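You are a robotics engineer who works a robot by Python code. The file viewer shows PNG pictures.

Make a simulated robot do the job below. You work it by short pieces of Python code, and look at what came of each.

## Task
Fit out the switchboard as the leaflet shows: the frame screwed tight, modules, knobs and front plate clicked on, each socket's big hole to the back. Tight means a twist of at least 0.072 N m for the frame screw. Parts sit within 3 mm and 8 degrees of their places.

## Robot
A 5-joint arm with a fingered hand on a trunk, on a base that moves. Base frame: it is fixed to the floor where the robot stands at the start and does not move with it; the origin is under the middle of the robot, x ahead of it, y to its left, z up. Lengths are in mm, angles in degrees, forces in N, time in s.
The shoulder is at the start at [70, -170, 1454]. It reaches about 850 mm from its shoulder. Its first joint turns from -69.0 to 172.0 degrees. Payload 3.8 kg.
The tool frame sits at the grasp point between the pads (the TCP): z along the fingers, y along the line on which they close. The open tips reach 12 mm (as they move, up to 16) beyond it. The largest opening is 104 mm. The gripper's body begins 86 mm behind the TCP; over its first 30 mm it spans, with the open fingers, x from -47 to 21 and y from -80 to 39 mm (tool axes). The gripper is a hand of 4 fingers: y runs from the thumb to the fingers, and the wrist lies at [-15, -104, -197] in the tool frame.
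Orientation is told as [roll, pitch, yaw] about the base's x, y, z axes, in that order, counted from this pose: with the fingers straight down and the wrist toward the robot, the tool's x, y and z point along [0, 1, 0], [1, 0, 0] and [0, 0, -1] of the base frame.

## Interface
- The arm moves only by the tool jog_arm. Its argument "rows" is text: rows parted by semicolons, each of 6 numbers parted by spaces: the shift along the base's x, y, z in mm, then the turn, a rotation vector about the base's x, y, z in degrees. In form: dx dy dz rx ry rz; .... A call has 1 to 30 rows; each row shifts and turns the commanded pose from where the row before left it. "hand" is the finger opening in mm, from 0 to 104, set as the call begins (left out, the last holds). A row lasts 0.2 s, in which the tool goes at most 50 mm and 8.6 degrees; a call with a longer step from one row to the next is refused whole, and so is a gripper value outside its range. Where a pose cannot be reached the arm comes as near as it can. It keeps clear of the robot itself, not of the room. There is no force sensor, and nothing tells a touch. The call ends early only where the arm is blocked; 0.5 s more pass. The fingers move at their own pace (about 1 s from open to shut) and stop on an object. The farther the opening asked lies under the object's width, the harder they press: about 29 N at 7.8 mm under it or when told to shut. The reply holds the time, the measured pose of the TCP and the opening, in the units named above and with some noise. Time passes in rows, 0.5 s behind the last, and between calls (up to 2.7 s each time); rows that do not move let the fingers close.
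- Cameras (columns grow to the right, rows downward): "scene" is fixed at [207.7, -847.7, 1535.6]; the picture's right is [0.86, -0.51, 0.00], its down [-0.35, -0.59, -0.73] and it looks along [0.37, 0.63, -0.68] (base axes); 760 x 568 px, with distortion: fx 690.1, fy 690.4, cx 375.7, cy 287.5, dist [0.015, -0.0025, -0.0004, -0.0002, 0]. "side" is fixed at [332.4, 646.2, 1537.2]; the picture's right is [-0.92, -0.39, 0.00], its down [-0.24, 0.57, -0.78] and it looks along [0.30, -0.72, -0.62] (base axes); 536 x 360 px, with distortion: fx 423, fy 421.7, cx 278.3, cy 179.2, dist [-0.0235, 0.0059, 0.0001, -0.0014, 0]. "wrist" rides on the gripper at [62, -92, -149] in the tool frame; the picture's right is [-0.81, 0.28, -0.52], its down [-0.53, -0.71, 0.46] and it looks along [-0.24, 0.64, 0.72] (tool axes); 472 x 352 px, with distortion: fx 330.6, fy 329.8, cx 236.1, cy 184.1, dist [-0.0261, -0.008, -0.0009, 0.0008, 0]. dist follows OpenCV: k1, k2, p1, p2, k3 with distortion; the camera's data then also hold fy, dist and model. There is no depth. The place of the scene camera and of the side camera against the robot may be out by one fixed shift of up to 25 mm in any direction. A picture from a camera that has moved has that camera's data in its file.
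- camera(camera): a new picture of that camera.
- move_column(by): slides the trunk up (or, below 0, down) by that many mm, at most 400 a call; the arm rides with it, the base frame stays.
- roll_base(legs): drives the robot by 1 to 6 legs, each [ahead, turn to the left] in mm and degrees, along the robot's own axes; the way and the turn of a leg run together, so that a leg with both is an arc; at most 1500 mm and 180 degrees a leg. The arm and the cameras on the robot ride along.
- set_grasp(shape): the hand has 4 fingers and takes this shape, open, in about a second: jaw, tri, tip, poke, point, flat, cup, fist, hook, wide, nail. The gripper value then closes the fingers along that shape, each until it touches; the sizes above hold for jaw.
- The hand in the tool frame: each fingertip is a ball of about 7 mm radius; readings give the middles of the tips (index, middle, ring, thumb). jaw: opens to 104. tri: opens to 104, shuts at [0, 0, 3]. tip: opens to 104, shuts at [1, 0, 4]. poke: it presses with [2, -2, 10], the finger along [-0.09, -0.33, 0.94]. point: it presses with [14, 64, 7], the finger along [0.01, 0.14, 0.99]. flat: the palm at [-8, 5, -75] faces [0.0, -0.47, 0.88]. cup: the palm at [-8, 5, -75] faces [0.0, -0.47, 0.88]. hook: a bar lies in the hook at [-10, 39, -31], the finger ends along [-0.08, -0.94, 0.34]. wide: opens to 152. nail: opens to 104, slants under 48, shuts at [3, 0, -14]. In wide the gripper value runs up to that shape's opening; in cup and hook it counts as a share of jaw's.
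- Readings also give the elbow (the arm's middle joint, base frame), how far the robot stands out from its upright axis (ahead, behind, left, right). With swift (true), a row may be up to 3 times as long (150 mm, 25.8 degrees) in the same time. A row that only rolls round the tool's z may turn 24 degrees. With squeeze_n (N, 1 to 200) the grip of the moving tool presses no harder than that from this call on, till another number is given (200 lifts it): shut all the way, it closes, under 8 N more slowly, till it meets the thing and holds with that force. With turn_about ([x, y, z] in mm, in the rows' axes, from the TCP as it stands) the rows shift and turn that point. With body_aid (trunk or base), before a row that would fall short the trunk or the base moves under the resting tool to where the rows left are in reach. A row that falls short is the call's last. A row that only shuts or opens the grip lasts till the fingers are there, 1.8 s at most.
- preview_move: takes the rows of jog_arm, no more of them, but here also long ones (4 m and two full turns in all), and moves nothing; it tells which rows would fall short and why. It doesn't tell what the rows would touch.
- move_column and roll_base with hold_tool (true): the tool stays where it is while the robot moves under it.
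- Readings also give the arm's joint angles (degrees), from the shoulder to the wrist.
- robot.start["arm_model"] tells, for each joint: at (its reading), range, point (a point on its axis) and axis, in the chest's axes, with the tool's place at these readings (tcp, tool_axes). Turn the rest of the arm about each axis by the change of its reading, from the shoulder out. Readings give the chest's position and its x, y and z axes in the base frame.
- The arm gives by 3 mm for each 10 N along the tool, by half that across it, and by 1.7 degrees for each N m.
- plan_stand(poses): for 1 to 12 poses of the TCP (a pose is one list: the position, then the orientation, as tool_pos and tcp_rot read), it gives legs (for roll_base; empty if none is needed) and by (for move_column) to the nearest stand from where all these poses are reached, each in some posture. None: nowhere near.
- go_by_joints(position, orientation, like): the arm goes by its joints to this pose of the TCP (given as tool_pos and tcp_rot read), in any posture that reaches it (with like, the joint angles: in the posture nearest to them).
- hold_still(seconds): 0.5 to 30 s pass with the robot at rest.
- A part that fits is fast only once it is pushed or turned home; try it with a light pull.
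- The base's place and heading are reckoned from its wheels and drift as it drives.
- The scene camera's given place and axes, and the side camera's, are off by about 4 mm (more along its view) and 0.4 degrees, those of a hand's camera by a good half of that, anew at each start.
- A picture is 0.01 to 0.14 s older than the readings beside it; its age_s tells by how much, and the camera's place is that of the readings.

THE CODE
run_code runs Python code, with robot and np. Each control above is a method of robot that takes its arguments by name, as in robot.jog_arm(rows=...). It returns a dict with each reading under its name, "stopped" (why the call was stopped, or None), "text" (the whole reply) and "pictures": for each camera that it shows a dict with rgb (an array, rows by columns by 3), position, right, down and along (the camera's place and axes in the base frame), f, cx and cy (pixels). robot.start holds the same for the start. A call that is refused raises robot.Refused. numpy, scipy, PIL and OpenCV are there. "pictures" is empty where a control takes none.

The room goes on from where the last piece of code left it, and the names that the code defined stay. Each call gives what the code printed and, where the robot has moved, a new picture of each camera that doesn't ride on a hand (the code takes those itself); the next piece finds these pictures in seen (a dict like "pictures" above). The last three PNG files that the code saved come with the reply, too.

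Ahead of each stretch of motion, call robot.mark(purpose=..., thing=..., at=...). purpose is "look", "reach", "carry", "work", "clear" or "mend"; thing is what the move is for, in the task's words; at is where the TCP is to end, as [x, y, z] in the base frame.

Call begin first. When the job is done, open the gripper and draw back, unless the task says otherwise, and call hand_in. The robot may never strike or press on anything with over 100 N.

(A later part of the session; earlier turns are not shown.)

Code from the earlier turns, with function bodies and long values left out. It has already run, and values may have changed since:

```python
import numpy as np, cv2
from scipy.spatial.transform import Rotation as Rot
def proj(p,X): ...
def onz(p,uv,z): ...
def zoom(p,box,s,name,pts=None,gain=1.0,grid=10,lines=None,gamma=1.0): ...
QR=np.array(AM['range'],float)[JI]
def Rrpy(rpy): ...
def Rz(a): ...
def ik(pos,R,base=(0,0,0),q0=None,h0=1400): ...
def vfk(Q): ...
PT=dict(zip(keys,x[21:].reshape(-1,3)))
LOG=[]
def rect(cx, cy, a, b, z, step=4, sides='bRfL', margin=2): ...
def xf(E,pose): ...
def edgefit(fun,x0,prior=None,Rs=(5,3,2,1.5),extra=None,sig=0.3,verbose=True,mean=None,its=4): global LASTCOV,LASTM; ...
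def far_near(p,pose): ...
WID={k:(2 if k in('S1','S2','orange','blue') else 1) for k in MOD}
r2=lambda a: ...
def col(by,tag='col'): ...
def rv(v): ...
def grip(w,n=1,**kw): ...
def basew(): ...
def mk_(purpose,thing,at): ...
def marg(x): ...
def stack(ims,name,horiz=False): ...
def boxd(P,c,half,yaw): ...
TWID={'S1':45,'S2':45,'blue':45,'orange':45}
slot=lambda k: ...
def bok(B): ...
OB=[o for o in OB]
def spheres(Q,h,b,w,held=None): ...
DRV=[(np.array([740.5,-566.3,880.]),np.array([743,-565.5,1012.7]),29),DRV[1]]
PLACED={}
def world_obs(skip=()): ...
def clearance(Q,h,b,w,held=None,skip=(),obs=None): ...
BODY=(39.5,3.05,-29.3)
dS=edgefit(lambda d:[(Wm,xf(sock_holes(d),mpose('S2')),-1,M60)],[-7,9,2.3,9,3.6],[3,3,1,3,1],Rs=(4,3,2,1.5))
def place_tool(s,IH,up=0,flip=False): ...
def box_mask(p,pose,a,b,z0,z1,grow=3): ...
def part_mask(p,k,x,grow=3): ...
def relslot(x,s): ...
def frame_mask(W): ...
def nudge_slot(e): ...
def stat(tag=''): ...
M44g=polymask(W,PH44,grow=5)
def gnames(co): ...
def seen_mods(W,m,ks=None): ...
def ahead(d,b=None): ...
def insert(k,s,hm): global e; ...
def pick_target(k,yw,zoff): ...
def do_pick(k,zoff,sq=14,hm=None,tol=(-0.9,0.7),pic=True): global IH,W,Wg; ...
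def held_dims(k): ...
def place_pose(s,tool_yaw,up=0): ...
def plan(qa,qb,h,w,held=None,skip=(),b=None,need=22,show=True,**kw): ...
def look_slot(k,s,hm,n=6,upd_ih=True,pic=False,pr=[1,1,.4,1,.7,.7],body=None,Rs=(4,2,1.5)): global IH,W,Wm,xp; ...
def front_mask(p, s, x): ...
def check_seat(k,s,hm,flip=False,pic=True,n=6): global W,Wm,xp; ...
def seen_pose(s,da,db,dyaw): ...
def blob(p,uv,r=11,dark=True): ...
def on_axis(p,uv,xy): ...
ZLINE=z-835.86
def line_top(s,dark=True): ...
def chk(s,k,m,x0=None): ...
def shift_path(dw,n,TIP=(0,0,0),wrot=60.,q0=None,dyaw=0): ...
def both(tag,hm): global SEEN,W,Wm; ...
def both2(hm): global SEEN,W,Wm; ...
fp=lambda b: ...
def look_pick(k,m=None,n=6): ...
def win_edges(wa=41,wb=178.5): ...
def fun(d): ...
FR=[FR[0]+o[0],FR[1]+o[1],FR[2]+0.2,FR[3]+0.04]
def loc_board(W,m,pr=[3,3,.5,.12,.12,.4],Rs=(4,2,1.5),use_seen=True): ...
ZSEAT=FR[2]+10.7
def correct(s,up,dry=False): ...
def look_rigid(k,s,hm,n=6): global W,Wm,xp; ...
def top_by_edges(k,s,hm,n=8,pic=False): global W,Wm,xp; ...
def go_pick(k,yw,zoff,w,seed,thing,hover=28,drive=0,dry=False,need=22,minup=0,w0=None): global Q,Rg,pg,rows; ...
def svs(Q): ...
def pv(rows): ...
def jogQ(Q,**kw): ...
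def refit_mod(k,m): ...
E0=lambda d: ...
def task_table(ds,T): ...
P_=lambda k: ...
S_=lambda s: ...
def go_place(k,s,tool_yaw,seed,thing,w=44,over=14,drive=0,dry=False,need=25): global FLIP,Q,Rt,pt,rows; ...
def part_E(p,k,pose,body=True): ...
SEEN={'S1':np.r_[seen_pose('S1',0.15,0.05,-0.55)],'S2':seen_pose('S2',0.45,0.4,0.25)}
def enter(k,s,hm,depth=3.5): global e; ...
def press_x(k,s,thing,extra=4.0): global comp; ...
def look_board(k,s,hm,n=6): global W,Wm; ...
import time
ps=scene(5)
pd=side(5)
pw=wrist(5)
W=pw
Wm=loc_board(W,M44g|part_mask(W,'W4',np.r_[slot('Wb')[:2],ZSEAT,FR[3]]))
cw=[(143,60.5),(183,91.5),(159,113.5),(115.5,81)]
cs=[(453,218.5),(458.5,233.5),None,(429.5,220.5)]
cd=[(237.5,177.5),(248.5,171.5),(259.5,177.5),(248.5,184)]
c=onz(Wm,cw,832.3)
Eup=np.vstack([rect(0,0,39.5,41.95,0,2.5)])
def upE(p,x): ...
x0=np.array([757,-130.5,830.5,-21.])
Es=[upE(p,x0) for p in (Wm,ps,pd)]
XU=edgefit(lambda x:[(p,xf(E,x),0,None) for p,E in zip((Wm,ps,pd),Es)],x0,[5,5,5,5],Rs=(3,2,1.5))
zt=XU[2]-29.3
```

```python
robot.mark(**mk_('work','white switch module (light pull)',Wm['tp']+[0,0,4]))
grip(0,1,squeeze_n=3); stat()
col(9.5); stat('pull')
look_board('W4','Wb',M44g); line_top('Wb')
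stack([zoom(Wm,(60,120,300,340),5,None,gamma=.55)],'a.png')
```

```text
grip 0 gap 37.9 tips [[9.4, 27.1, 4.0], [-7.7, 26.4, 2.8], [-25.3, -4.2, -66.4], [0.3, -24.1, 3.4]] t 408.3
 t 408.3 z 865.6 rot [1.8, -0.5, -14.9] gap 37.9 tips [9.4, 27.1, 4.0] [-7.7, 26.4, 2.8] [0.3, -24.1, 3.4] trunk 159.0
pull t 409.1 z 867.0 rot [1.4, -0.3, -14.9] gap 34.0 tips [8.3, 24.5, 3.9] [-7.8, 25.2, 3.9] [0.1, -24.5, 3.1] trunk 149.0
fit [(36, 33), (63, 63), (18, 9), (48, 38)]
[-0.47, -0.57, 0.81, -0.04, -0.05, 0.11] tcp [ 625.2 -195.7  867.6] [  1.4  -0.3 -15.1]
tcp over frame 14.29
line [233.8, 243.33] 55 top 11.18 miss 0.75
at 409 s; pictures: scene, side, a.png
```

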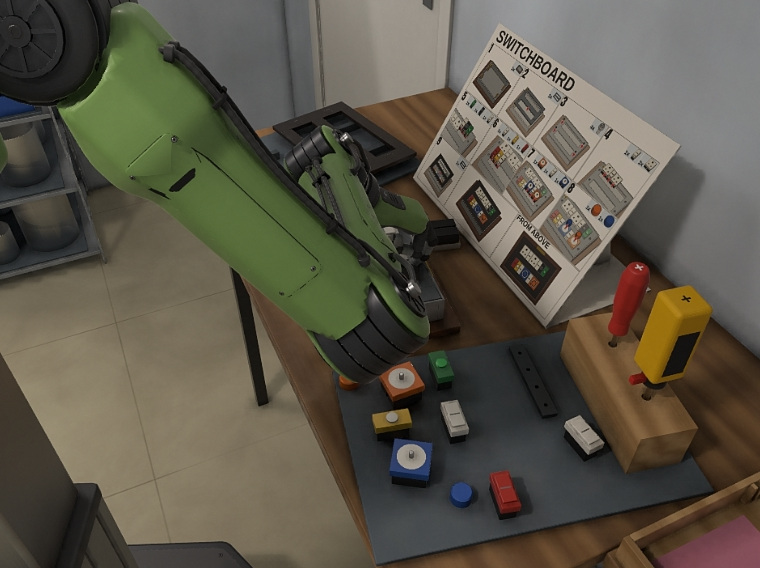

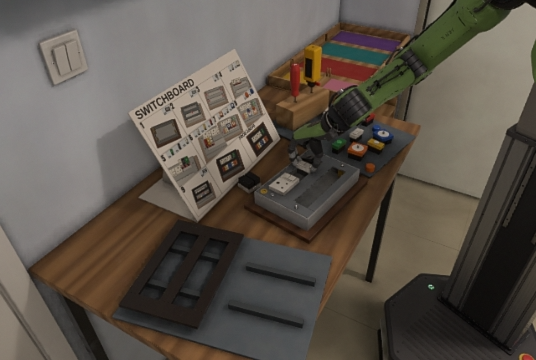

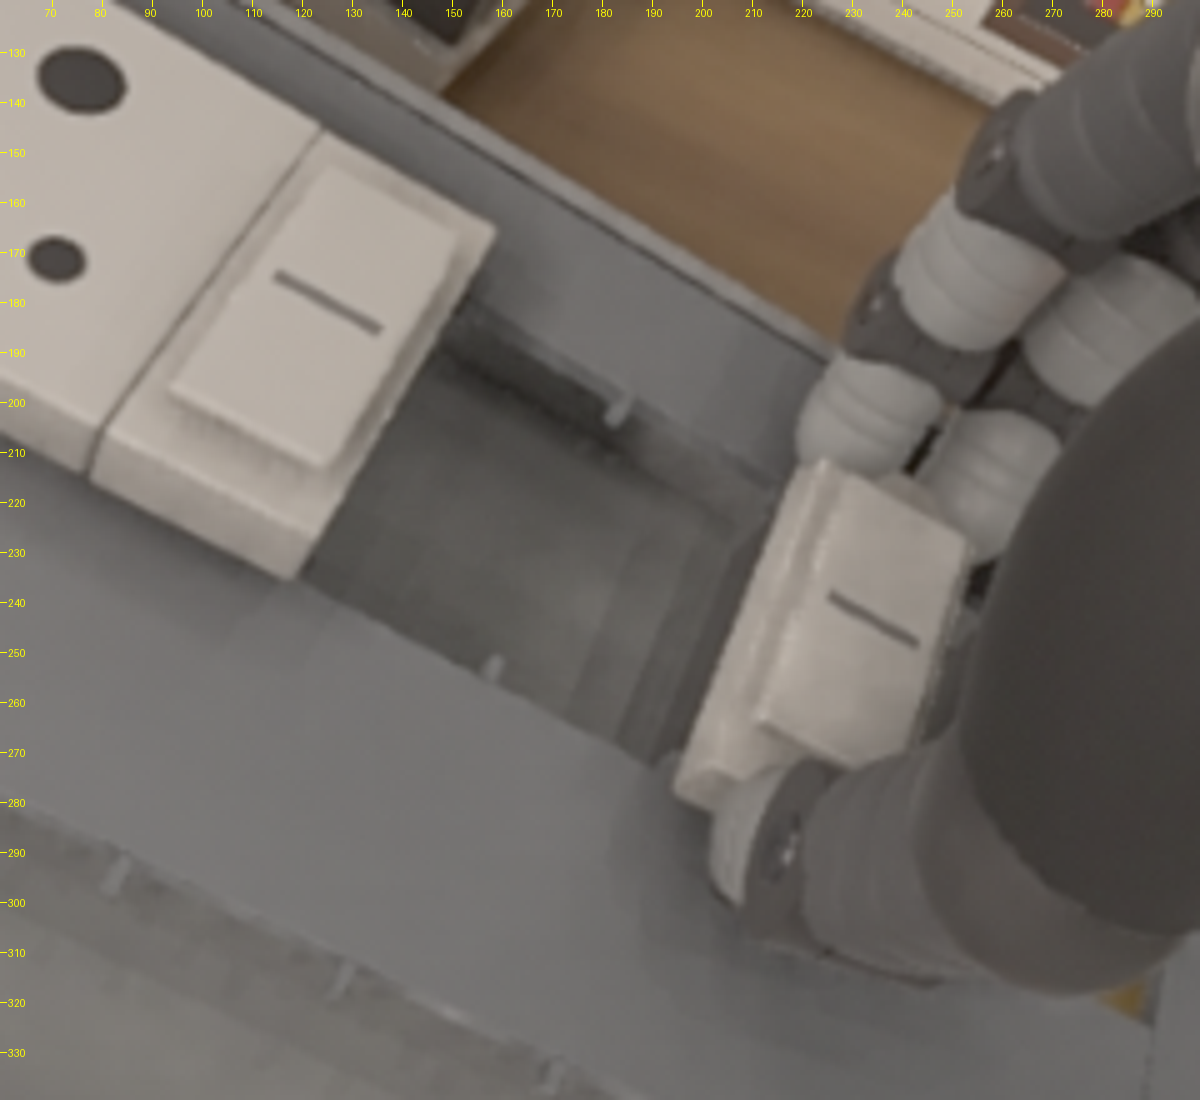

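```python
for tag,s in LOG[-75:]:
    print(tag,s['clock'],s['tool_pos'],s['finger_gap'],s['fingertips'][0],s['fingertips'][1],s['fingertips'][3],s['trunk travel left (down, up)'][1])
```

```text
col 303.7 [638.1, -405.7, 838.7] 58.8 [8.8, 35.8, 4.2] [-8.2, 35.7, 4.7] [-0.1, -36.7, 2.5] 34.0
grip 305.2 [638.2, -405.6, 838.5] 38.3 [9.3, 25.9, 3.9] [-8.5, 25.8, 4.1] [0.0, -27.5, 3.3] 34.0
jog 311.0 [601.1, -181.8, 1154.8] 36.7 [8.0, 26.2, 3.5] [-8.5, 25.8, 4.1] [0.0, -27.5, 3.3] 34.0
base 312.8 [648.5, -96.6, 1155.1] 36.7 [8.0, 26.2, 3.5] [-8.5, 25.8, 4.1] [0.0, -27.5, 3.3] 32.0
col 316.3 [647.6, -94.5, 893.2] 36.7 [8.0, 26.2, 3.5] [-8.5, 25.8, 4.1] [0.0, -27.5, 3.3] 295.0
jog 316.7 [647.4, -94.8, 892.7] 36.7 [8.0, 26.2, 3.5] [-8.5, 25.8, 4.1] [0.0, -27.5, 3.3] 295.0
col 317.6 [647.5, -95.5, 882.2] 36.9 [8.0, 26.2, 3.5] [-9.1, 25.6, 4.4] [0.0, -27.5, 3.3] 303.0
jog 317.9 [647.0, -95.2, 881.8] 36.9 [8.0, 26.2, 3.5] [-9.1, 25.6, 4.4] [0.0, -27.5, 3.3] 303.0
col 318.6 [646.9, -95.7, 877.8] 36.9 [7.8, 25.2, 3.9] [-8.5, 24.5, 4.1] [0.0, -27.5, 3.3] 309.0
col 319.5 [648.0, -91.6, 864.5] 35.4 [7.5, 21.7, 3.3] [-9.0, 22.2, 2.7] [0.5, -27.5, 2.0] 329.0
col 320.4 [647.0, -94.8, 866.5] 30.8 [8.3, 21.4, 3.9] [-9.3, 22.4, 4.2] [0.3, -25.3, 3.0] 322.0
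grip 321.6 [646.9, -95.2, 866.1] 52.9 [8.2, 33.5, 4.3] [-9.3, 34.0, 4.1] [-0.4, -35.0, 3.1] 322.0
col 322.5 [647.6, -94.6, 880.3] 52.1 [8.2, 33.5, 4.3] [-9.2, 33.0, 4.0] [-0.3, -33.2, 3.4] 306.0
grip 324.0 [647.2, -94.7, 880.5] 13.7 [8.0, 15.5, 4.5] [-9.0, 15.3, 4.1] [0.7, -15.1, 3.3] 306.0
col 324.9 [647.2, -94.2, 876.9] 17.0 [8.5, 14.8, 4.0] [-9.0, 15.3, 4.1] [0.7, -15.7, 2.7] 315.0
col 325.8 [646.8, -94.3, 879.8] 17.0 [8.7, 15.8, 4.5] [-9.0, 15.3, 4.1] [0.7, -15.7, 2.7] 308.0
grip 326.7 [647.0, -94.5, 880.0] 49.8 [9.4, 33.3, 4.5] [-9.2, 32.0, 4.0] [0.4, -33.2, 3.1] 308.0
col 327.6 [647.8, -94.7, 867.6] 49.9 [9.4, 33.3, 4.5] [-9.2, 32.0, 4.0] [0.4, -33.2, 3.1] 320.0
grip 328.9 [648.1, -94.7, 867.1] 40.9 [8.8, 25.8, 4.0] [-9.4, 25.7, 3.7] [-0.4, -29.8, 3.3] 320.0
col 329.5 [648.2, -94.3, 873.6] 39.6 [9.6, 25.3, 3.1] [-9.3, 24.0, 3.7] [0.4, -27.2, 2.0] 314.0
grip 330.5 [648.5, -94.1, 873.2] 54.1 [9.2, 35.8, 4.3] [-9.2, 34.8, 4.6] [-0.1, -34.6, 3.7] 314.0
col 334.1 [647.3, -95.6, 1140.1] 54.2 [9.2, 35.8, 4.3] [-9.2, 34.8, 4.6] [-0.1, -34.6, 3.7] 46.0
jog 338.0 [624.1, -496.6, 866.5] 54.2 [9.2, 35.8, 4.3] [-9.2, 34.8, 4.6] [-0.1, -34.6, 3.7] 46.0
col 339.1 [623.1, -494.5, 839.4] 54.2 [9.2, 35.8, 4.3] [-9.2, 34.8, 4.6] [-0.1, -34.6, 3.7] 73.0
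grip 340.2 [623.3, -495.6, 838.5] 41.4 [9.3, 27.2, 4.8] [-8.9, 27.1, 3.1] [0.2, -28.6, 3.0] 73.0
jog 345.2 [641.5, -125.5, 1018.0] 38.9 [9.4, 25.9, 4.2] [-8.9, 25.7, 3.9] [0.2, -28.6, 3.0] 73.0
col 347.1 [642.5, -126.1, 898.8] 38.9 [9.4, 25.9, 4.2] [-8.9, 25.7, 3.9] [0.2, -28.6, 3.0] 192.0
col 348.0 [642.1, -126.9, 879.8] 38.9 [9.4, 25.9, 4.2] [-8.9, 25.7, 3.9] [0.2, -28.6, 3.0] 210.0
col 349.1 [641.6, -125.8, 866.4] 40.2 [7.5, 27.1, 4.0] [-8.8, 26.4, 2.5] [0.6, -27.0, 3.0] 229.0
grip 349.7 [639.2, -125.9, 865.2] 38.8 [8.1, 25.3, 3.5] [-7.6, 26.2, 2.4] [-0.1, -25.1, 2.1] 229.0
col 350.5 [641.9, -126.2, 870.5] 38.4 [8.1, 25.3, 3.5] [-9.2, 25.9, 4.0] [0.1, -26.3, 2.9] 220.0
grip 351.8 [641.7, -126.4, 871.0] 52.4 [7.8, 34.0, 4.1] [-9.0, 34.5, 4.4] [-0.2, -34.9, 2.8] 220.0
col 352.4 [641.4, -124.9, 865.4] 52.7 [7.8, 34.0, 4.1] [-9.0, 34.5, 4.4] [-0.2, -34.9, 2.8] 225.0
grip 353.7 [641.5, -124.8, 865.4] 37.3 [9.5, 23.9, 3.6] [-9.2, 23.7, 3.8] [-0.7, -27.3, 2.0] 225.0
col 354.4 [641.3, -126.3, 867.1] 35.2 [8.1, 23.3, 4.0] [-8.0, 24.4, 4.4] [-0.2, -26.6, 3.5] 221.0
grip 355.6 [641.3, -125.7, 869.4] 47.2 [8.2, 31.3, 4.8] [-8.4, 30.7, 4.0] [0.7, -31.7, 2.9] 221.0
col 356.4 [641.9, -125.7, 884.8] 47.5 [8.2, 31.3, 4.8] [-8.4, 30.7, 4.0] [0.7, -31.7, 2.9] 207.0
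jog 357.5 [644.7, -101.2, 883.1] 16.8 [7.8, 15.0, 3.2] [-7.8, 15.1, 3.6] [0.7, -16.3, 2.6] 207.0
col 358.3 [646.8, -102.2, 877.8] 15.5 [7.8, 15.0, 3.2] [-7.8, 15.1, 3.6] [0.7, -16.3, 2.6] 218.0
col 359.5 [644.3, -102.3, 927.1] 15.8 [7.8, 15.0, 3.2] [-7.9, 15.3, 4.5] [0.7, -16.3, 2.6] 163.0
base 361.2 [522.0, -329.1, 928.0] 15.8 [7.8, 15.0, 3.2] [-7.9, 15.3, 4.5] [0.7, -16.3, 2.6] 163.0
jog 366.0 [561.0, -507.1, 871.2] 29.0 [8.1, 21.6, 4.6] [-7.9, 22.1, 4.4] [0.2, -23.2, 3.1] 163.0
col 367.1 [561.3, -507.4, 835.4] 29.2 [8.1, 21.6, 4.6] [-7.9, 22.1, 4.4] [0.2, -23.2, 3.1] 199.0
grip 368.4 [561.3, -507.6, 835.1] 17.7 [8.6, 16.4, 4.3] [-9.4, 15.9, 3.7] [-0.2, -16.2, 2.9] 199.0
jog 371.6 [616.7, -216.3, 1049.5] 17.4 [8.6, 16.4, 4.3] [-9.4, 15.9, 3.7] [-0.2, -16.2, 2.9] 199.0
col 373.9 [616.8, -218.1, 889.9] 17.4 [8.6, 16.4, 4.3] [-9.4, 15.9, 3.7] [-0.2, -16.2, 2.9] 358.0
jog 374.6 [617.5, -216.4, 901.1] 17.4 [8.6, 16.4, 4.3] [-9.4, 15.9, 3.7] [-0.2, -16.2, 2.9] 358.0
col 375.6 [616.7, -215.8, 883.5] 17.4 [8.6, 16.4, 4.3] [-9.4, 15.9, 3.7] [-0.2, -16.2, 2.9] 377.0
jog 375.8 [617.0, -215.9, 883.0] 17.4 [8.6, 16.4, 4.3] [-9.4, 15.9, 3.7] [-0.2, -16.2, 2.9] 377.0
jog 376.2 [616.5, -216.5, 882.5] 17.4 [8.6, 16.4, 4.3] [-9.4, 15.9, 3.7] [-0.2, -16.2, 2.9] 377.0
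col 376.8 [617.2, -216.3, 878.2] 17.4 [8.6, 16.4, 4.3] [-9.4, 15.9, 3.7] [-0.2, -16.2, 2.9] 381.0
col 377.5 [617.8, -215.7, 863.9] 17.4 [7.9, 15.6, 3.9] [-7.6, 15.4, 3.6] [-0.2, -16.2, 2.9] 403.0
grip 378.2 [617.5, -215.8, 863.5] 17.4 [7.9, 15.6, 3.9] [-8.5, 14.6, 3.3] [-0.2, -16.2, 2.9] 403.0
col 378.8 [616.8, -214.8, 863.0] 17.7 [7.9, 15.6, 3.9] [-8.0, 15.1, 3.0] [-0.2, -16.2, 2.9] 406.0
col 379.4 [616.4, -215.2, 863.5] 17.7 [7.9, 15.6, 3.9] [-9.2, 14.6, 3.0] [0.2, -15.7, 2.0] 397.0
grip 380.1 [618.1, -216.2, 863.5] 17.6 [8.3, 15.3, 4.4] [-8.0, 15.5, 3.2] [1.0, -15.7, 3.5] 397.0
col 380.9 [618.2, -217.0, 864.5] 20.1 [9.1, 17.2, 4.2] [-8.3, 17.4, 3.8] [0.6, -16.8, 2.8] 392.0
grip 382.1 [618.4, -216.4, 866.4] 27.7 [9.1, 20.5, 3.3] [-8.3, 20.4, 3.6] [-0.9, -21.1, 3.0] 392.0
col 385.7 [618.7, -218.0, 1132.5] 28.0 [9.1, 20.5, 3.3] [-8.8, 21.3, 3.4] [-0.6, -21.7, 2.8] 126.0
jog 387.4 [582.3, -291.2, 1026.5] 51.8 [9.4, 34.1, 4.1] [-9.4, 33.5, 3.5] [0.3, -33.1, 3.1] 126.0
jog 390.3 [459.7, -529.8, 869.8] 51.8 [9.4, 34.1, 4.1] [-9.4, 33.5, 3.5] [0.3, -33.1, 3.1] 126.0
col 391.3 [459.7, -529.7, 836.9] 51.8 [9.4, 34.1, 4.1] [-9.4, 33.5, 3.5] [0.3, -33.1, 3.1] 158.0
grip 392.6 [460.1, -529.9, 836.8] 41.1 [8.7, 26.7, 2.8] [-9.1, 27.1, 2.6] [0.0, -27.5, 3.6] 158.0
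col 394.0 [459.8, -528.9, 907.0] 39.3 [8.5, 26.8, 3.7] [-8.5, 27.2, 4.2] [0.0, -27.5, 3.6] 89.0
jog 395.5 [505.6, -408.8, 929.9] 39.6 [8.5, 26.8, 3.7] [-8.5, 27.2, 4.2] [1.2, -27.3, 3.0] 89.0
base 397.7 [619.6, -197.4, 931.4] 39.3 [8.5, 26.8, 3.7] [-8.5, 27.2, 4.2] [-0.7, -27.2, 3.0] 89.0
col 398.7 [621.2, -198.8, 901.3] 39.3 [8.5, 26.8, 3.7] [-8.5, 27.2, 4.2] [-0.7, -27.2, 3.0] 119.0
jog 399.3 [624.1, -195.6, 899.4] 38.6 [8.5, 26.8, 3.7] [-8.5, 27.2, 4.2] [-1.2, -27.2, 3.3] 119.0
col 400.0 [625.3, -194.5, 895.7] 38.6 [8.5, 26.8, 3.7] [-8.5, 27.2, 4.2] [-1.2, -27.2, 3.3] 122.0
col 400.8 [624.0, -195.2, 880.9] 38.5 [8.5, 26.8, 3.7] [-8.5, 27.2, 4.2] [-1.2, -27.2, 3.3] 138.0
jog 401.2 [624.6, -194.6, 879.7] 38.5 [8.5, 26.8, 3.7] [-8.5, 27.2, 4.2] [-0.5, -27.2, 2.6] 138.0
col 402.1 [624.2, -193.9, 866.8] 39.9 [8.1, 26.9, 3.7] [-8.5, 27.2, 4.2] [-1.9, -26.7, 2.9] 156.0
col 402.9 [622.7, -194.2, 864.3] 38.3 [8.5, 24.8, 3.7] [-8.7, 26.4, 3.2] [0.8, -23.2, 1.3] 159.0
grip 408.3 [624.1, -191.7, 865.6] 37.9 [9.4, 27.1, 4.0] [-7.7, 26.4, 2.8] [0.3, -24.1, 3.4] 159.0
col 409.1 [624.8, -194.0, 867.0] 34.0 [8.3, 24.5, 3.9] [-7.8, 25.2, 3.9] [0.1, -24.5, 3.1] 149.0
at 409 s; pictures: none, as the robot has not moved
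```

```python
PLACED['Wb']='W4'
def Rlean(yaw,lam): return Rrpy([0,0,yaw])@rv([0,lam,0])
SDS=[np.array(s,float) for s in ([-15,38,100,-80,90],[-53,88,85,0,88],[-45,95,120,-70,70],[-30,40,80,20,10],[-58,133,67,76,40],[-30,20,60,-30,140],[0,20,110,-60,30],[-20,60,60,40,140],[20,30,90,-60,-40],[-40,70,100,40,-20])]
def iks(p,R,b,seeds=SDS):
    o=[]
    for sd in seeds:
        x,e=ik(p,R,b,sd,1250)
        if e<.3 and not any(np.abs(x[:5]-y[:5]).max()<2 for y in o): o.append(x)
    return o
obs=world_obs()
t0=time.time()
for d in (-80,0,100):
  b=ahead(d); print('stand',d,np.round(b))
  for yw in (-20.3,69.7,159.7,-110.3):
    for lam in (-45,-30,-15,0,15,30,45):
        R=Rlean(yw,lam); p=np.r_[XU[:2],819]-R@[0,0,3.5]
        o=iks(p,R,b); s=''
        for x in o:
            c,who=clearance(x[:5],x[5],b,52,obs=obs); s+=' | %s m%.0f c%.0f %s'%(np.round(x).astype(int).tolist(),marg(x),c[0],'/'.join(who[0]))
        if s: print('  ',yw,lam,s)
print(time.time()-t0)
```

```text
stand -80 [  41. -369.   61.]
   -20.3 15  | [20, 34, 74, -73, 81, 1254] m42 c-12 tip/leaflet
   -20.3 30  | [11, 35, 72, -52, 95, 1296] m58 c-12 tip/leaflet
   -20.3 45  | [2, 41, 83, -44, 112, 1243] m60 c-13 tip/leaflet
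   69.7 -45  | [10, 35, 83, -48, -16, 1244] m58 c1 tip/table
   69.7 -30  | [-64, 133, 89, -23, 110, 1169] m2 c3 tip/table
   69.7 -15  | [-56, 127, 82, -1, 112, 1134] m10 c3 tip/leaflet
   69.7 0  | [-50, 124, 72, 24, 118, 1077] m16 c1 tip/leaflet
   69.7 15  | [-40, 127, 52, 59, 132, 913] m20 c-7 ring/leaflet
stand 0 [  79. -299.   61.]
   -20.3 0  | [13, 37, 82, -87, 75, 1269] m28 c-13 tip/leaflet
   -20.3 15  | [4, 36, 77, -63, 90, 1340] m52 c-12 tip/leaflet
   -20.3 30  | [-5, 40, 83, -50, 106, 1323] m61 c-12 tip/leaflet
   -20.3 45  | [-21, 60, 103, -49, 137, 1205] m35 c-13 tip/leaflet
   69.7 -45  | [-8, 45, 98, -50, -1, 1242] m46 c1 tip/table | [-59, 122, 109, -53, 89, 1161] m7 c1 tip/table
   69.7 -30  | [-56, 116, 103, -33, 92, 1183] m10 c3 tip/table
   69.7 -15  | [-54, 113, 94, -11, 97, 1191] m12 c3 tip/leaflet
   69.7 0  | [-51, 111, 83, 12, 104, 1172] m15 c1 tip/leaflet
   69.7 15  | [-47, 110, 72, 36, 113, 1119] m19 c-7 ring/leaflet
   69.7 30  | [-40, 111, 60, 61, 126, 1011] m26 c-27 hand/leaflet | [-29, 126, 36, 90, 144, 765] m21 c-27 hand/leaflet
   159.7 -45  | [-37, 104, 66, 68, 11, 1048] m29 c-16 fore/leaflet
   159.7 -30  | [-43, 114, 60, 76, 23, 1026] m23 c-11 fore/leaflet
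   159.7 -15  | [-46, 126, 45, 95, 38, 939] m20 c-14 fore/leaflet | [-45, 126, 43, 98, 39, 921] m17 c-14 fore/leaflet
stand 100 [ 127. -211.   61.]
   -20.3 -15  | [3, 39, 89, -97, 73, 1293] m18 c-14 tip/leaflet
   -20.3 0  | [-6, 37, 82, -73, 87, 1372] m42 c-13 tip/leaflet
   -20.3 15  | [-15, 40, 85, -57, 102, 1378] m51 c-12 tip/leaflet
   -20.3 30  | [-34, 61, 104, -52, 136, 1281] m32 c-12 tip/leaflet
   69.7 -30  | [-43, 78, 108, -36, 52, 1252] m23 c3 tip/table
   69.7 -15  | [-51, 89, 99, -16, 73, 1263] m15 c3 tip/leaflet
   69.7 0  | [-53, 93, 88, 7, 86, 1258] m13 c1 tip/leaflet
   69.7 15  | [-52, 94, 78, 29, 97, 1226] m14 c-7 ring/leaflet
   69.7 30  | [-49, 95, 67, 52, 108, 1168] m17 c-27 hand/leaflet
   69.7 45  | [-43, 96, 58, 73, 121, 1084] m23 c-72 fore/leaflet | [-16, 122, 29, 111, 157, 685] m4 c-79 upper/table
   159.7 -45  | [-49, 91, 69, 64, -7, 1183] m17 c-16 fore/leaflet
   159.7 -30  | [-56, 101, 68, 63, 5, 1185] m10 c-11 fore/leaflet
   159.7 -15  | [-63, 111, 64, 68, 17, 1179] m3 c-14 fore/leaflet
   -110.3 0  | [45, 30, 7, -87, 143, 1376] m5 c2 cam/leaflet
   -110.3 15  | [22, 30, 54, -109, 157, 1341] m6 c5 tip/table
59.046929597854614
at 409 s; pictures: none, as the robot has not moved
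```

```python
def vik(P,R,b,X0,its=40):
    P=np.atleast_2d(P).astype(float); n=len(P); Rb=Rz(b[2]); p=(P-[b[0],b[1],0])@Rb; Rt=np.einsum('ji,njk->nik',Rb,R)
    X=np.array(np.broadcast_to(X0,(n,6)),float)
    for it in range(its):
        pp,RR,pts,axs=vfk(X[:,:5]); e=np.c_[p-pp-np.c_[np.zeros((n,2)),X[:,5]],300*Rot.from_matrix(Rt@RR.transpose(0,2,1)).as_rotvec()]
        J=np.zeros((n,6,6)); J[:,:3,:5]=np.cross(axs,pp[:,None]-pts).transpose(0,2,1)*np.pi/180; J[:,3:,:5]=300*axs.transpose(0,2,1)*np.pi/180; J[:,2,5]=5
        JT=J.transpose(0,2,1); dx=np.linalg.solve(JT@J+1e-3*np.eye(6),(JT@e[...,None]))[...,0]; m=np.abs(dx).max(1,keepdims=True); dx*=np.minimum(1,15/(m+1e-9)); dx[:,5]*=5
        X+=dx; X[:,:5]=np.clip(X[:,:5],QR[:,0],QR[:,1]); X[:,5]=np.clip(X[:,5],548,1487)
    return X,np.linalg.norm(e,axis=1)
def vmarg(X): return np.minimum(X[:,:5]-QR[:,0],QR[:,1]-X[:,:5]).min(1)
def clear2(X,b,w,obs,notip=True):
    P,r,N=spheres(X[:,:5],X[:,5],b,w,None); D=[]; names=[]; tip=np.array([n=='tip' for n in N])
    for on,c,hf,y in obs:
        d=boxd(P,c,hf,y)-r
        if on=='table' and notip: d=np.where(tip,99,d)
        D.append(d); names.append(on)
    for (a,c,rr),n in zip(DRV,('driver','reddriver')):
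        t=np.clip((P-a)@(c-a)/((c-a)@(c-a)),0,1); D.append(np.linalg.norm(P-a-t[...,None]*(c-a),axis=-1)-rr-r); names.append(n)
    o=PT['leaf_br']; u=PT['leaf_bl']-o; v=PT['leaf_tr']-o; s=np.clip((P-o)@u/(u@u),0,1); t=np.clip((P-o)@v/(v@v),0,1)
    D.append(np.linalg.norm(P-(o+s[...,None]*u+t[...,None]*v),axis=-1)-r); names.append('leaflet')
    D=np.stack(D,-1); f=D.reshape(len(P),-1); i=f.argmin(1); return f.min(1),[N[j//len(names)]+'/'+names[j%len(names)] for j in i]
obs=world_obs()+[('strip',np.array([680,-460,812]),np.array([10,62,6]),-10.)]
print([ (o[0],r2(o[1]),r2(o[2]),r2(o[3])) for o in OB]); print(DRV)
print(onz(ps,[(510,346),(523,344),(557,411),(544,414)],815), onz(ps,[(335,370),(375,565),(713,490),(565,331)],806.5))
b=basew()
for yw,lams in ((69.7,(-50,-45,-40,-35,-30)),(-20.3,(30,35,40,45,50,55))):
  for lam in lams:
    R=Rlean(yw,lam); p=np.r_[XU[:2],819.5]-R@[0,0,3.5]
    X,e=vik(np.tile(p,(len(SDS),1)),np.tile(R,(len(SDS),1,1)),b,np.c_[SDS,np.full(len(SDS),1250)]); X=X[e<.3]; X=X[np.unique(np.round(X[:,:5]/3),axis=0,return_index=True)[1]]
    c,who=clear2(X,b,48,obs); print(yw,lam,[(np.round(x).astype(int).tolist(),round(cc),w_) for x,cc,w_ in zip(X,c,who)])
```

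```text
[('table', [795.4, -38.0, 783.0], [350.0, 700.0, 20.0], -6.3), ('box', [600.65, -154.19, 834.0], [80.0, 120.0, 19.1], -14.78), ('board', [600.65, -154.19, 809.0], [100.0, 140.0, 6.0], -14.78), ('plate', [746.33, 193.1, 817.0], [83.0, 123.0, 14.0], 6.14), ('rails', [570.0, 170.0, 811.0], [75.0, 75.0, 8.0], 0.0), ('S1', [637.13, -413.7, 821.0], [22.5, 22.5, 15.0], 178.56), ('S2', [610.71, -576.29, 821.0], [22.5, 22.5, 15.0], -28.44), ('green', [585.25, -374.27, 821.0], [22.5, 11.0, 15.0], 73.08), ('W1', [554.16, -451.19, 821.0], [22.5, 11.0, 15.0], 72.53), ('W2', [624.08, -499.26, 821.0], [22.5, 11.0, 15.0], 63.96), ('W3', [671.6, -549.31, 821.0], [22.5, 11.0, 15.0], 86.38), ('W4', [459.36, -529.44, 821.0], [22.5, 11.0, 15.0], -8.58), ('black', [563.16, -508.8, 821.0], [22.5, 11.0, 15.0], 13.55), ('red', [542.88, -561.4, 821.0], [22.5, 11.0, 15.0], 69.69), ('yellow', [484.73, -415.44, 821.0], [22.5, 11.0, 15.0], -19.09), ('orange', [527.69, -368.49, 826.0], [22.5, 22.5, 20.0], -6.84), ('blue', [475.76, -472.82, 826.0], [22.5, 22.5, 20.0], -39.4), ('block', [753.0, -526.0, 842.0], [88.0, 40.0, 35.5], 72.0), ('screw0', [661.99, -62.62, 857.4], [5.0, 5.0, 4.3], 0.0), ('screw1', [592.37, -44.25, 855.3], [5.0, 5.0, 2.2], 0.0), ('screw2', [608.93, -263.74, 855.3], [5.0, 5.0, 2.2], 0.0), ('screw3', [539.31, -245.37, 855.3], [5.0, 5.0, 2.2], 0.0)]
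[(array([ 740.5, -566.3,  880. ]), array([ 743. , -565.5, 1012.7]), 29), (array([ 765.9, -485.9,  877.4]), array([ 768.7, -484. ,  994.6]), 15)]
[[ 696.5 -382.6  815. ]
 [ 714.2 -388.8  815. ]
 [ 677.9 -499.6  815. ]
 [ 660.7 -494.8  815. ]] [[ 471.8 -290.8  806.5]
 [ 381.6 -550.5  806.5]
 [ 762.3 -672.2  806.5]
 [ 787.6 -394.4  806.5]]
69.7 -50 [([-62, 125, 111, -60, 90, 1158], -9, 'cam/box'), ([-9, 52, 108, -60, 2, 1175], -9, 'cam/box')]
69.7 -45 [([-59, 122, 109, -53, 89, 1162], 4, 'thumb/box'), ([-8, 45, 98, -50, -1, 1243], 4, 'thumb/box')]
69.7 -40 [([-58, 120, 108, -47, 90, 1169], 10, 'thumb/box'), ([-4, 37, 81, -36, -6, 1333], 10, 'thumb/box')]
69.7 -35 [([-57, 118, 105, -40, 91, 1177], 16, 'thumb/box')]
69.7 -30 [([-56, 116, 103, -33, 92, 1183], 20, 'tip/leaflet')]
-20.3 30 [([-5, 40, 83, -50, 106, 1324], 5, 'tip/leaflet')]
-20.3 35 [([-9, 44, 88, -48, 113, 1298], 5, 'tip/leaflet')]
-20.3 40 [([-61, 113, 107, -51, -160, 1179], 4, 'tip/leaflet'), ([-14, 49, 94, -48, 123, 1260], 4, 'tip/leaflet')]
-20.3 45 [([-21, 60, 103, -49, 137, 1206], 1, 'wrist/W4')]
Traceback (most recent call last):
  File "code305", line 30, in <module>
    c,who=clear2(X,b,48,obs); print(yw,lam,[(np.round(x).astype(int).tolist(),round(cc),w_) for x,cc,w_ in zip(X,c,who)])
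          ~~~~~~^^^^^^^^^^^^
  File "code305", line 21, in clear2
    D=np.stack(D,-1); f=D.reshape(len(P),-1); i=f.argmin(1); return f.min(1),[N[j//len(names)]+'/'+names[j%len(names)] for j in i]
                        ~~~~~~~~~^^^^^^^^^^^
ValueError: cannot reshape array of size 0 into shape (0,newaxis)
at 409 s; pictures: none, as the robot has not moved
```

```python
obs=world_obs()+[('strip',np.array([687.5,-441.5,811]),np.array([10,61,5]),-17.8)]
spots={'mat1':(622,-470,806.5),'mat2':(610,-510,806.5),'mat3':(635,-420,806.5),'gap1':(725,-250,800),'gap2':(715,-340,800),'left1':(720,15,800),'left2':(620,35,800)}
yaws=np.arange(-180,180,15); LAM=[-60,-55,-45,-30,0,30,45,55,60]
RES={}; t0=time.time()
for d in (-80,0,100,200):
  b=ahead(d)
  for sn,sp in spots.items():
    G=[(yw,lam,si) for yw in yaws for lam in LAM for si in (0,1,3,5,6,7)]
    R=np.array([Rlean(yw,lam) for yw,lam,si in G]); P=np.array(sp)+[0,0,23]-R[:,:,2]*3.5
    X,e=vik(P,R,b,np.array([np.r_[SDS[g[2]],1250] for g in G]),its=30); ok=(e<.5)&(vmarg(X)>4); 
    if not ok.any(): continue
    idx=np.where(ok)[0]; c,who=clear2(X[idx],b,54,obs)
    for i,cc,w_ in zip(idx,c,who):
        L=RES.setdefault((d,sn,G[i][0],G[i][1]),[])
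        if not any(np.abs(X[i,:5]-l[0][:5]).max()<3 for l in L): L.append((X[i],cc,w_))
print(time.time()-t0)
def best(k): 
    L=RES.get(k,[]); return max(L,key=lambda l:l[1]) if L else None
for d in (-80,0,100,200):
  for sn in spots:
    for yw in yaws:
        B={l:best((d,sn,yw,l)) for l in LAM}; f=lambda l:B[l] is not None and B[l][1]>6
        if (f(-55) or f(55)) and sum(f(l) for l in LAM)>=5: print(d,sn,yw,' '.join('%d:%s'%(l,'%.0f'%B[l][1] if B[l] is not None else '--') for l in LAM))
```

```text
23.90597105026245
0 mat2 -30 -60:8 -55:8 -45:7 -30:8 0:10 30:-- 45:-- 55:-- 60:--
at 409 s; pictures: none, as the robot has not moved
```

```python
for d in (-80,0,100,200):
  for sn in spots:
    for yw in yaws:
        B={l:best((d,sn,yw,l)) for l in LAM}
        if sum(B[l] is not None for l in LAM)>=7 and (B[-45] is not None and B[45] is not None): print(d,sn,yw,' '.join('%d:%s'%(l,('%.0f'%B[l][1]+('(%s)'%B[l][2] if B[l][1]<6 else '')) if B[l] is not None else '--') for l in LAM if l not in(-60,60)))
```

```text
-80 mat1 15 -55:3(thumb/W1) -45:8 -30:13 0:-- 30:6(tip/strip) 45:4(ring/W3) 55:-7(ring/W3)
-80 mat2 15 -55:7 -45:11 -30:-- 0:-- 30:4(fing/W3) 45:-2(fing/W3) 55:-9(ring/W3)
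-80 mat3 15 -55:-- -45:3(thumb/green) -30:11 0:10 30:8 45:8 55:5(hand/block)
-80 mat3 30 -55:3(thumb/green) -45:9 -30:17 0:13 30:12 45:-0(hand/block) 55:-7(hand/block)
-80 gap1 45 -55:-47(upper/blue-shaft) -45:-2(thumb/box) -30:11 0:20 30:10 45:-19(fore/reddriver) 55:-34(fore/reddriver)
-80 gap1 60 -55:-19(cam/box) -45:3(thumb/box) -30:16 0:28 30:8 45:-18(fore/reddriver) 55:--
-80 gap2 30 -55:-19(cam/box) -45:8 -30:19 0:18 30:7 45:-29(fore/driver) 55:-48(fore/driver)
-80 gap2 45 -55:4(hand/box) -45:11 -30:10 0:10 30:-25(fore/reddriver) 45:-42(fore/driver) 55:-54(fore/driver)
0 mat3 15 -55:-3(thumb/green) -45:3(thumb/green) -30:11 0:-- 30:8 45:8 55:5(hand/block)
0 gap1 30 -55:-- -45:-4(thumb/box) -30:8 0:13 30:14 45:-2(hand/leaflet) 55:-16(fore/reddriver)
0 gap1 45 -55:-19(cam/box) -45:-2(thumb/box) -30:11 0:20 30:10 45:-19(fore/reddriver) 55:-34(fore/reddriver)
0 gap2 15 -55:-19(cam/box) -45:-3(cam/black) -30:26 0:23 30:6 45:-19(hand/block) 55:-30(hand/block)
0 gap2 30 -55:-19(cam/box) -45:8 -30:19 0:18 30:7 45:-29(fore/driver) 55:-48(fore/driver)
100 gap1 15 -55:-- -45:-2(thumb/box) -30:7 0:9 30:9 45:9 55:1(hand/leaflet)
100 gap1 30 -55:-19(cam/box) -45:-4(thumb/box) -30:8 0:13 30:14 45:-2(hand/leaflet) 55:-16(fore/reddriver)
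100 gap2 15 -55:-19(cam/box) -45:-3(cam/black) -30:26 0:-- 30:6 45:-19(hand/block) 55:-30(hand/block)
200 left1 105 -55:-19(cam/box) -45:5(fing/plate) -30:7 0:6 30:-12(fore/leaflet) 45:-54(fore/leaflet) 55:--
200 left2 105 -55:-- -45:1(thumb/box) -30:10 0:11 30:12 45:1(ring/plate) 55:-10(ring/plate)
200 left2 120 -55:-19(cam/box) -45:-1(thumb/box) -30:10 0:16 30:15 45:5(ring/plate) 55:--
200 left2 135 -55:-19(cam/box) -45:1(thumb/box) -30:13 0:21 30:16 45:7 55:--
200 left2 150 -55:-19(cam/box) -45:-5(cam/W2) -30:19 0:27 30:19 45:13 55:--
at 409 s; pictures: none, as the robot has not moved
```

```python
fp=lambda a,b_,z=0: np.r_[(np.array(FR[:3])+Rz(FR[3])@[a,b_,0])[:2],FR[2]+z]
LAM=[-60,-45,-30,-15,0,15,30,45,60]
for d in (-80,0,50,100,150):
  b=ahead(d)
  for sp in (fp(0,-95),fp(-5,0)):
    for yw in (-30,-15,0,15,30,45,60,75):
        G=[(yw,lam,si) for lam in LAM for si in (0,1,3,5,6,7)]
        R=np.array([Rlean(yw,lam) for yw,lam,si in G]); P=sp+[0,0,23]-R[:,:,2]*3.5
        X,e=vik(P,R,b,np.array([np.r_[SDS[g[2]],1250] for g in G]),its=30); ok=(e<.5)&(vmarg(X)>4); s=''; n=0
        for lam in LAM:
            idx=[i for i,g in enumerate(G) if g[1]==lam and ok[i]]
            if not idx: s+=' %d:--'%lam; continue
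            c,who=clear2(X[idx],b,54,obs); j=np.argmax(c+.01*vmarg(X[idx])); n+=c[j]>5; s+=' %d:%.0f(h%.0f,q2 %.0f)'%(lam,c[j],X[idx[j],5],X[idx[j],1])
        if n>=7: print(d,np.round(sp[:2]),yw,s)
```

```text
at 409 s; pictures: none, as the robot has not moved
```

```python
for d in (-80,0,100):
  b=ahead(d)
  for sp in (fp(0,-95),):
    for yw in (-30,-15,0,15,30,45,60,75):
        G=[(yw,lam,si) for lam in LAM for si in (0,1,3,5,6,7)]
        R=np.array([Rlean(yw,lam) for yw,lam,si in G]); P=sp+[0,0,23]-R[:,:,2]*3.5
        X,e=vik(P,R,b,np.array([np.r_[SDS[g[2]],1250] for g in G]),its=40); ok=(e<.5)&(vmarg(X)>4); s=''; n=0
        for lam in LAM:
            idx=[i for i,g in enumerate(G) if g[1]==lam and ok[i]]
            if not idx: s+=' %d:--'%lam; continue
            c,who=clear2(X[idx],b,54,obs); j=np.argmax(c+.01*vmarg(X[idx])); n+=c[j]>5; s+=' %d:%.0f(%.0f,%.0f%s)'%(lam,c[j],X[idx[j],5],X[idx[j],1],' '+who[j] if c[j]<5 else '')
        print(d,yw,s)
```

```text
-80 -30  -60:-- -45:-- -30:-- -15:-- 0:-- 15:12(1289,41) 30:10(1245,54) 45:-- 60:--
-80 -15  -60:-- -45:-- -30:-- -15:-- 0:13(1314,38) 15:12(1334,43) 30:10(1260,70) 45:-- 60:--
-80 0  -60:-- -45:-- -30:-- -15:-- 0:6(1357,38) 15:8(1386,41) 30:-- 45:-- 60:--
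-80 15  -60:-- -45:-- -30:-- -15:-0(1297,39 tip/black) 0:2(1415,35 tip/black) 15:4(1291,94 tip/black) 30:6(1369,55) 45:8(1415,43) 60:6(1417,39)
-80 30  -60:-- -45:-- -30:-- -15:-1(1349,39 tip/black) 0:-- 15:4(1312,84 tip/black) 30:2(1339,69 tip/black) 45:1(1344,61 tip/black) 60:-1(1330,56 tip/black)
-80 45  -60:-- -45:-- -30:-2(1250,46 tip/black) -15:-0(1427,34 tip/black) 0:2(1300,98 tip/black) 15:-1(1320,85 tip/black) 30:-3(1320,78 tip/black) 45:-5(1300,74 tip/black) 60:-6(1269,70 tip/black)
-80 60  -60:-- -45:-- -30:5(1299,49 tip/black) -15:4(1282,100 tip/black) 0:1(1311,92 tip/black) 15:-1(1315,89 tip/black) 30:-3(1295,87 tip/black) 45:-5(1257,84 tip/black) 60:-6(1209,81 tip/black)
-80 75  -60:-- -45:-- -30:7(1396,39) -15:4(1301,90 tip/black) 0:2(1315,93 tip/black) 15:0(1303,95 tip/black) 30:-1(1266,95 tip/black) 45:-1(1210,94 tip/black) 60:-1(1142,92 tip/black)
0 -30  -60:-- -45:-- -30:-- -15:-- 0:15(1341,39) 15:12(1313,49) 30:-- 45:-- 60:--
0 -15  -60:-- -45:-- -30:-- -15:-- 0:13(1349,43) 15:12(1316,60) 30:-- 45:-- 60:--
0 0  -60:-- -45:-- -30:-- -15:5(1310,43 tip/black) 0:6(1360,47) 15:-- 30:-- 45:-- 60:--
0 15  -60:-- -45:-- -30:-- -15:-0(1322,47 tip/black) 0:2(1369,52 tip/black) 15:-- 30:-- 45:-- 60:6(1469,33)
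0 30  -60:-- -45:-- -30:-- -15:-1(1331,54 tip/black) 0:1(1395,52 tip/black) 15:4(1416,53 tip/black) 30:2(1420,52 tip/black) 45:1(1406,51 tip/black) 60:-1(1382,48 tip/black)
0 45  -60:-- -45:-- -30:-- -15:-- 0:2(1380,63 tip/black) 15:-1(1390,65 tip/black) 30:-3(1380,65 tip/black) 45:-5(1355,64 tip/black) 60:-6(1320,62 tip/black)
0 60  -60:-- -45:-- -30:-- -15:4(1434,43 tip/black) 0:1(1378,69 tip/black) 15:-1(1373,74 tip/black) 30:-3(1351,76 tip/black) 45:-5(1313,75 tip/black) 60:-6(1267,74 tip/black)
0 75  -60:-- -45:-- -30:-- -15:4(1387,61 tip/black) 0:2(1372,76 tip/black) 15:0(1357,82 tip/black) 30:-1(1323,85 tip/black) 45:-1(1275,86 tip/black) 60:-1(1217,85 tip/black)
100 -30  -60:-- -45:-- -30:-- -15:12(1378,38) 0:15(1361,46) 15:-- 30:-- 45:-- 60:--
100 -15  -60:-- -45:-- -30:-- -15:12(1346,45) 0:13(1333,61) 15:-- 30:-- 45:-- 60:--
100 0  -60:-- -45:-- -30:-- -15:5(1321,56 tip/black) 0:-- 15:-- 30:-- 45:-- 60:--
100 15  -60:-- -45:-- -30:-- -15:-- 0:-- 15:-- 30:-- 45:-- 60:--
100 30  -60:-- -45:-- -30:-- -15:-- 0:-- 15:-- 30:-- 45:1(1453,42 tip/black) 60:-1(1416,42 tip/black)
100 45  -60:-- -45:-- -30:-- -15:-- 0:-- 15:-1(1466,48 tip/black) 30:-3(1433,53 tip/black) 45:-5(1396,55 tip/black) 60:-6(1355,55 tip/black)
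100 60  -60:-- -45:-- -30:-- -15:-- 0:1(1467,48 tip/black) 15:-1(1429,59 tip/black) 30:-3(1396,64 tip/black) 45:-5(1354,66 tip/black) 60:-6(1306,66 tip/black)
100 75  -60:-- -45:-- -30:-- -15:-- 0:2(1434,59 tip/black) 15:-- 30:-- 45:-- 60:-1(1265,78 tip/black)
at 409 s; pictures: none, as the robot has not moved
```

```python
MATC=np.array([[471.8,-290.8],[381.6,-550.5],[762.3,-672.2],[787.6,-394.4]])
def spot_ok(x,y):
    P=np.array([[x,y,815.]]); 
    dmin=min(boxd(P,c*[1,1,0]+[0,0,815],hf+[0,0,50],yw)[0] for n,c,hf,yw in obs if n!='table')
    dl=((PT['leaf_br'][0]+(y-PT['leaf_br'][1])*.1018)-x)
    u=(MATC[3]-MATC[0]); u/=np.linalg.norm(u); s=np.cross(u,np.array([x,y])-MATC[0])
    if dmin<38 or dl<40 or abs(s)<36: return None
    return 806.5 if s<0 else 800.
SP=[(x,y,spot_ok(x,y)) for x in range(590,770,15) for y in range(-560,40,20)]; SP=[s for s in SP if s[2]]; print(len(SP))
import warnings; warnings.filterwarnings('ignore')
def scan(d,lams,yaws,seeds=(0,1,3,5)):
    b=ahead(d); out=[]
    G=[(i,yw) for i in range(len(SP)) for yw in yaws]; best=np.full(len(G),99.); sol=[[] for g in G]; alive=np.arange(len(G))
    for lam,zz in lams:
        R=np.array([Rlean(yw,lam) for yw in yaws]); yi=np.array([list(yaws).index(G[j][1]) for j in alive]); Rj=R[yi]; P=np.array([SP[G[j][0]] for j in alive])+[0,0,zz]-Rj[:,:,2]*3.5
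        cb=np.full(len(alive),-99.); xb=np.zeros((len(alive),6))
        for si in seeds:
            X,e=vik(P,Rj,b,np.r_[SDS[si],1250],its=26); ok=(e<.5)&(vmarg(X)>6)&(X[:,5]<1450)
            if ok.any():
                c=np.full(len(alive),-99.); c[ok]=clear2(X[ok],b,54,obs)[0]; up=c>cb+.3; cb[up]=c[up]; xb[up]=X[up]
        best[alive]=np.minimum(best[alive],cb)
        for j,x in zip(alive,xb): sol[j].append(x)
        alive=alive[best[alive]>5]
        if not len(alive): return []
    return sorted([(best[j],SP[G[j][0]],G[j][1],sol[j]) for j in alive],key=lambda t:-t[0])
t0=time.time(); SC={}
for d in (-80,0,80):
    for name,lams in (('X',[(-47,28),(28,28),(-35,19),(0,29)]),('Y',[(45,28),(-28,28),(35,19)])):
        r=scan(d,lams,list(range(-10,100,10))); SC[d,name]=r; print(d,name,len(r),round(time.time()-t0))
        for c,sp,yw,so in r[:4]: print('   %.0f'%c,sp,yw,[np.round(x).astype(int).tolist() for x in so])
```

```text
43
-80 X 9 2
   11 (635, -420, 806.5) 30 [[-48, 75, 122, -90, 68, 1229], [-45, 60, 67, 24, 101, 1372], [-52, 75, 116, -73, 79, 1271], [-46, 59, 86, -17, 84, 1397]]
   9 (650, -400, 806.5) 30 [[-39, 70, 120, -90, 59, 1223], [-45, 63, 69, 21, 104, 1356], [-41, 66, 112, -73, 65, 1277], [-49, 68, 91, -20, 92, 1365]]
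   8 (725, -260, 800.0) 70 [[-30, 75, 110, -51, 33, 1190], [-45, 104, 58, 61, 116, 1090], [-47, 96, 105, -36, 67, 1198], [-52, 102, 80, 15, 95, 1218]]
   8 (635, -440, 806.5) 20 [[-40, 66, 117, -94, 63, 1245], [-40, 52, 61, 21, 100, 1410], [-42, 63, 110, -77, 71, 1296], [-41, 53, 81, -21, 84, 1425]]
-80 Y 19 3
   15 (725, -300, 800.0) -10 [[-2, 36, 32, 16, 104, 1446], [13, 47, 89, -107, 48, 1193], [-29, 58, 83, -23, 127, 1312]]
   14 (725, -300, 800.0) 0 [[-24, 52, 66, 5, 120, 1341], [6, 45, 89, -96, 46, 1239], [-35, 66, 83, -13, 130, 1286]]
   13 (725, -280, 800.0) 10 [[-31, 65, 74, 8, 128, 1275], [5, 45, 91, -90, 40, 1243], [-39, 74, 83, -4, 132, 1253]]
   13 (725, -300, 800.0) 10 [[-31, 63, 70, 12, 126, 1290], [1, 45, 88, -84, 43, 1273], [-38, 71, 80, -1, 129, 1270]]
0 X 3 5
   8 (725, -320, 800.0) 30 [[-32, 67, 113, -85, 51, 1223], [-45, 69, 67, 23, 110, 1317], [-31, 59, 102, -67, 54, 1288], [-53, 78, 89, -18, 103, 1327]]
   8 (725, -300, 800.0) 30 [[-26, 64, 114, -88, 45, 1208], [-45, 70, 71, 20, 112, 1310], [-27, 57, 103, -70, 50, 1282], [-55, 82, 92, -20, 108, 1314]]
   5 (740, -180, 800.0) 70 [[-28, 72, 115, -56, 30, 1183], [-46, 102, 65, 53, 114, 1124], [-48, 97, 110, -42, 68, 1194], [-52, 101, 85, 10, 94, 1228]]
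0 Y 14 6
   14 (725, -300, 800.0) 0 [[-18, 42, 42, 25, 109, 1424], [-10, 45, 89, -84, 58, 1329], [-25, 45, 57, 7, 108, 1411]]
   13 (725, -280, 800.0) 10 [[-29, 52, 59, 22, 115, 1358], [-12, 46, 93, -80, 53, 1318], [-35, 57, 70, 7, 115, 1347]]
   13 (725, -300, 800.0) 10 [[-29, 52, 55, 26, 115, 1364], [-15, 47, 91, -76, 55, 1335], [-34, 55, 66, 11, 113, 1357]]
   11 (725, -280, 800.0) 0 [[-18, 42, 46, 21, 109, 1422], [-8, 45, 91, -88, 56, 1308], [-25, 46, 62, 2, 109, 1401]]
80 X 1 8
   6 (740, -240, 800.0) 30 [[-32, 67, 118, -91, 51, 1208], [-45, 66, 71, 19, 107, 1333], [-33, 61, 109, -73, 56, 1273], [-52, 75, 93, -22, 100, 1333]]
80 Y 9 9
   13 (725, -280, 800.0) 10 [[-28, 45, 43, 37, 108, 1406], [-29, 51, 98, -73, 66, 1348], [-31, 46, 53, 22, 104, 1413]]
   13 (725, -300, 800.0) 10 [[-28, 45, 39, 41, 109, 1404], [-32, 52, 96, -70, 68, 1356], [-31, 46, 49, 26, 104, 1415]]
   8 (725, -260, 800.0) 10 [[-28, 45, 47, 33, 108, 1406], [-26, 50, 99, -77, 63, 1338], [-32, 47, 57, 18, 104, 1409]]
   8 (740, -200, 800.0) 10 [[-29, 48, 61, 20, 112, 1379], [-14, 47, 100, -86, 54, 1300], [-33, 52, 72, 5, 110, 1366]]
at 409 s; pictures: none, as the robot has not moved
```

```python
SP=[(x,y,spot_ok(x,y)) for x in range(690,770,6) for y in range(-350,-170,10)]; SP=[s for s in SP if s[2]]; print(len(SP))
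for d in (0,):
    for name,lams in (('X1',[(-42,27),(25,28)]),('X2',[(-38,18),(0,29)])):
        r=scan(d,lams,list(range(-20,45,5))); SC[d,name]=r; print(d,name,len(r))
        for c,sp,yw,so in r[:10]: print('   %.0f'%c,sp,yw,[np.round(x).astype(int).tolist() for x in so],clear2(np.array(so),ahead(d),54,obs)[1])
b=basew()
for lam in (30,33,36,39):
    R=Rlean(-20.3,lam); p=np.r_[XU[:2],821]-R@[0,0,3.5]-6*Rrpy([0,0,-20.3])[:,0]; X,e=vik(p,R[None],b,np.r_[SDS[0],1300]); P,r,N=spheres(X[:,:5],X[:,5],b,47)
    print(lam,np.round(X),e,clear2(X,b,47,obs),clear2(X,b,47,[o for o in obs if o[0]!='table'])[1], min((float((boxd(P,c,hf,y)-r).min()),n,N[(boxd(P,c,hf,y)-r).argmin()]) for n,c,hf,y in obs if n!='table'))
```

```text
68
0 X1 271
   18 (720, -330, 800.0) 30 [[-35, 66, 110, -77, 56, 1255], [-46, 68, 68, 20, 107, 1329]] ['thumb/box', 'ring/leaflet']
   18 (708, -330, 800.0) 35 [[-45, 74, 114, -75, 66, 1245], [-47, 69, 68, 24, 104, 1326]] ['thumb/box', 'fore/reddriver']
   16 (714, -330, 800.0) 30 [[-36, 66, 111, -78, 57, 1253], [-46, 67, 69, 20, 106, 1334]] ['thumb/box', 'ring/leaflet']
   15 (708, -330, 800.0) 30 [[-37, 67, 112, -79, 58, 1251], [-46, 66, 69, 19, 106, 1339]] ['thumb/box', 'hand/block']
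   15 (720, -330, 800.0) 25 [[-30, 61, 108, -81, 53, 1258], [-44, 65, 69, 15, 108, 1341]] ['cam/black', 'ring/leaflet']
   14 (714, -330, 800.0) 25 [[-31, 62, 109, -82, 54, 1255], [-44, 65, 70, 15, 107, 1346]] ['thumb/box', 'ring/leaflet']
   14 (726, -310, 800.0) 30 [[-29, 62, 109, -79, 50, 1248], [-46, 70, 71, 17, 110, 1317]] ['cam/black', 'ring/leaflet']
   14 (726, -320, 800.0) 30 [[-32, 64, 109, -78, 53, 1253], [-46, 70, 69, 19, 109, 1321]] ['cam/black', 'ring/leaflet']
   14 (720, -320, 800.0) 30 [[-33, 64, 110, -79, 54, 1251], [-46, 69, 70, 18, 108, 1326]] ['thumb/box', 'ring/leaflet']
   13 (720, -310, 800.0) 0 [[-7, 52, 101, -107, 48, 1219], [-33, 51, 72, -10, 110, 1400]] ['cam/W4', 'tip/board']
0 X2 142
   18 (714, -330, 800.0) 35 [[-44, 72, 110, -68, 65, 1258], [-51, 73, 86, -13, 94, 1343]] ['fing/table', 'tip/strip']
   18 (726, -330, 800.0) 35 [[-41, 69, 107, -66, 62, 1264], [-52, 75, 85, -11, 96, 1335]] ['fing/table', 'tip/leaflet']
   18 (726, -320, 800.0) 40 [[-48, 78, 110, -63, 70, 1249], [-52, 77, 85, -8, 94, 1329]] ['fing/table', 'tip/leaflet']
   18 (720, -330, 800.0) 35 [[-42, 70, 109, -67, 63, 1261], [-51, 74, 86, -12, 95, 1339]] ['fing/table', 'tip/strip']
   17 (726, -330, 800.0) 30 [[-34, 63, 105, -70, 56, 1272], [-53, 76, 87, -16, 101, 1333]] ['tip/leaflet', 'tip/leaflet']
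   17 (720, -330, 800.0) 30 [[-35, 63, 106, -71, 57, 1269], [-52, 75, 88, -17, 100, 1337]] ['thumb/box', 'tip/leaflet']
   17 (726, -320, 800.0) 35 [[-37, 67, 107, -67, 58, 1263], [-52, 77, 87, -13, 98, 1329]] ['thumb/box', 'tip/leaflet']
   17 (708, -330, 800.0) 35 [[-45, 73, 112, -69, 67, 1255], [-51, 72, 87, -13, 93, 1346]] ['thumb/box', 'tip/strip']
   16 (732, -310, 800.0) 40 [[-40, 71, 107, -63, 59, 1255], [-52, 79, 85, -8, 96, 1320]] ['tip/leaflet', 'tip/leaflet']
   16 (732, -300, 800.0) 40 [[-36, 67, 107, -64, 54, 1256], [-53, 81, 87, -10, 98, 1314]] ['thumb/box', 'tip/leaflet']
30 [[  -7.   40.   83.  -49.  107. 1327.]] [0.] (array([7.6]), ['tip/leaflet']) ['tip/leaflet'] (8.251627921030167, 'board', 'tip')
33 [[  -9.   43.   86.  -48.  111. 1312.]] [0.] (array([7.3]), ['tip/leaflet']) ['tip/leaflet'] (8.23681628207975, 'board', 'tip')
36 [[ -12.   45.   90.  -48.  116. 1292.]] [0.] (array([7.]), ['tip/leaflet']) ['tip/leaflet'] (8.221259342191765, 'board', 'tip')
39 [[ -15.   49.   94.  -48.  122. 1268.]] [0.] (array([6.8]), ['tip/leaflet']) ['tip/leaflet'] (8.205009336894062, 'board', 'tip')
at 409 s; pictures: none, as the robot has not moved
```

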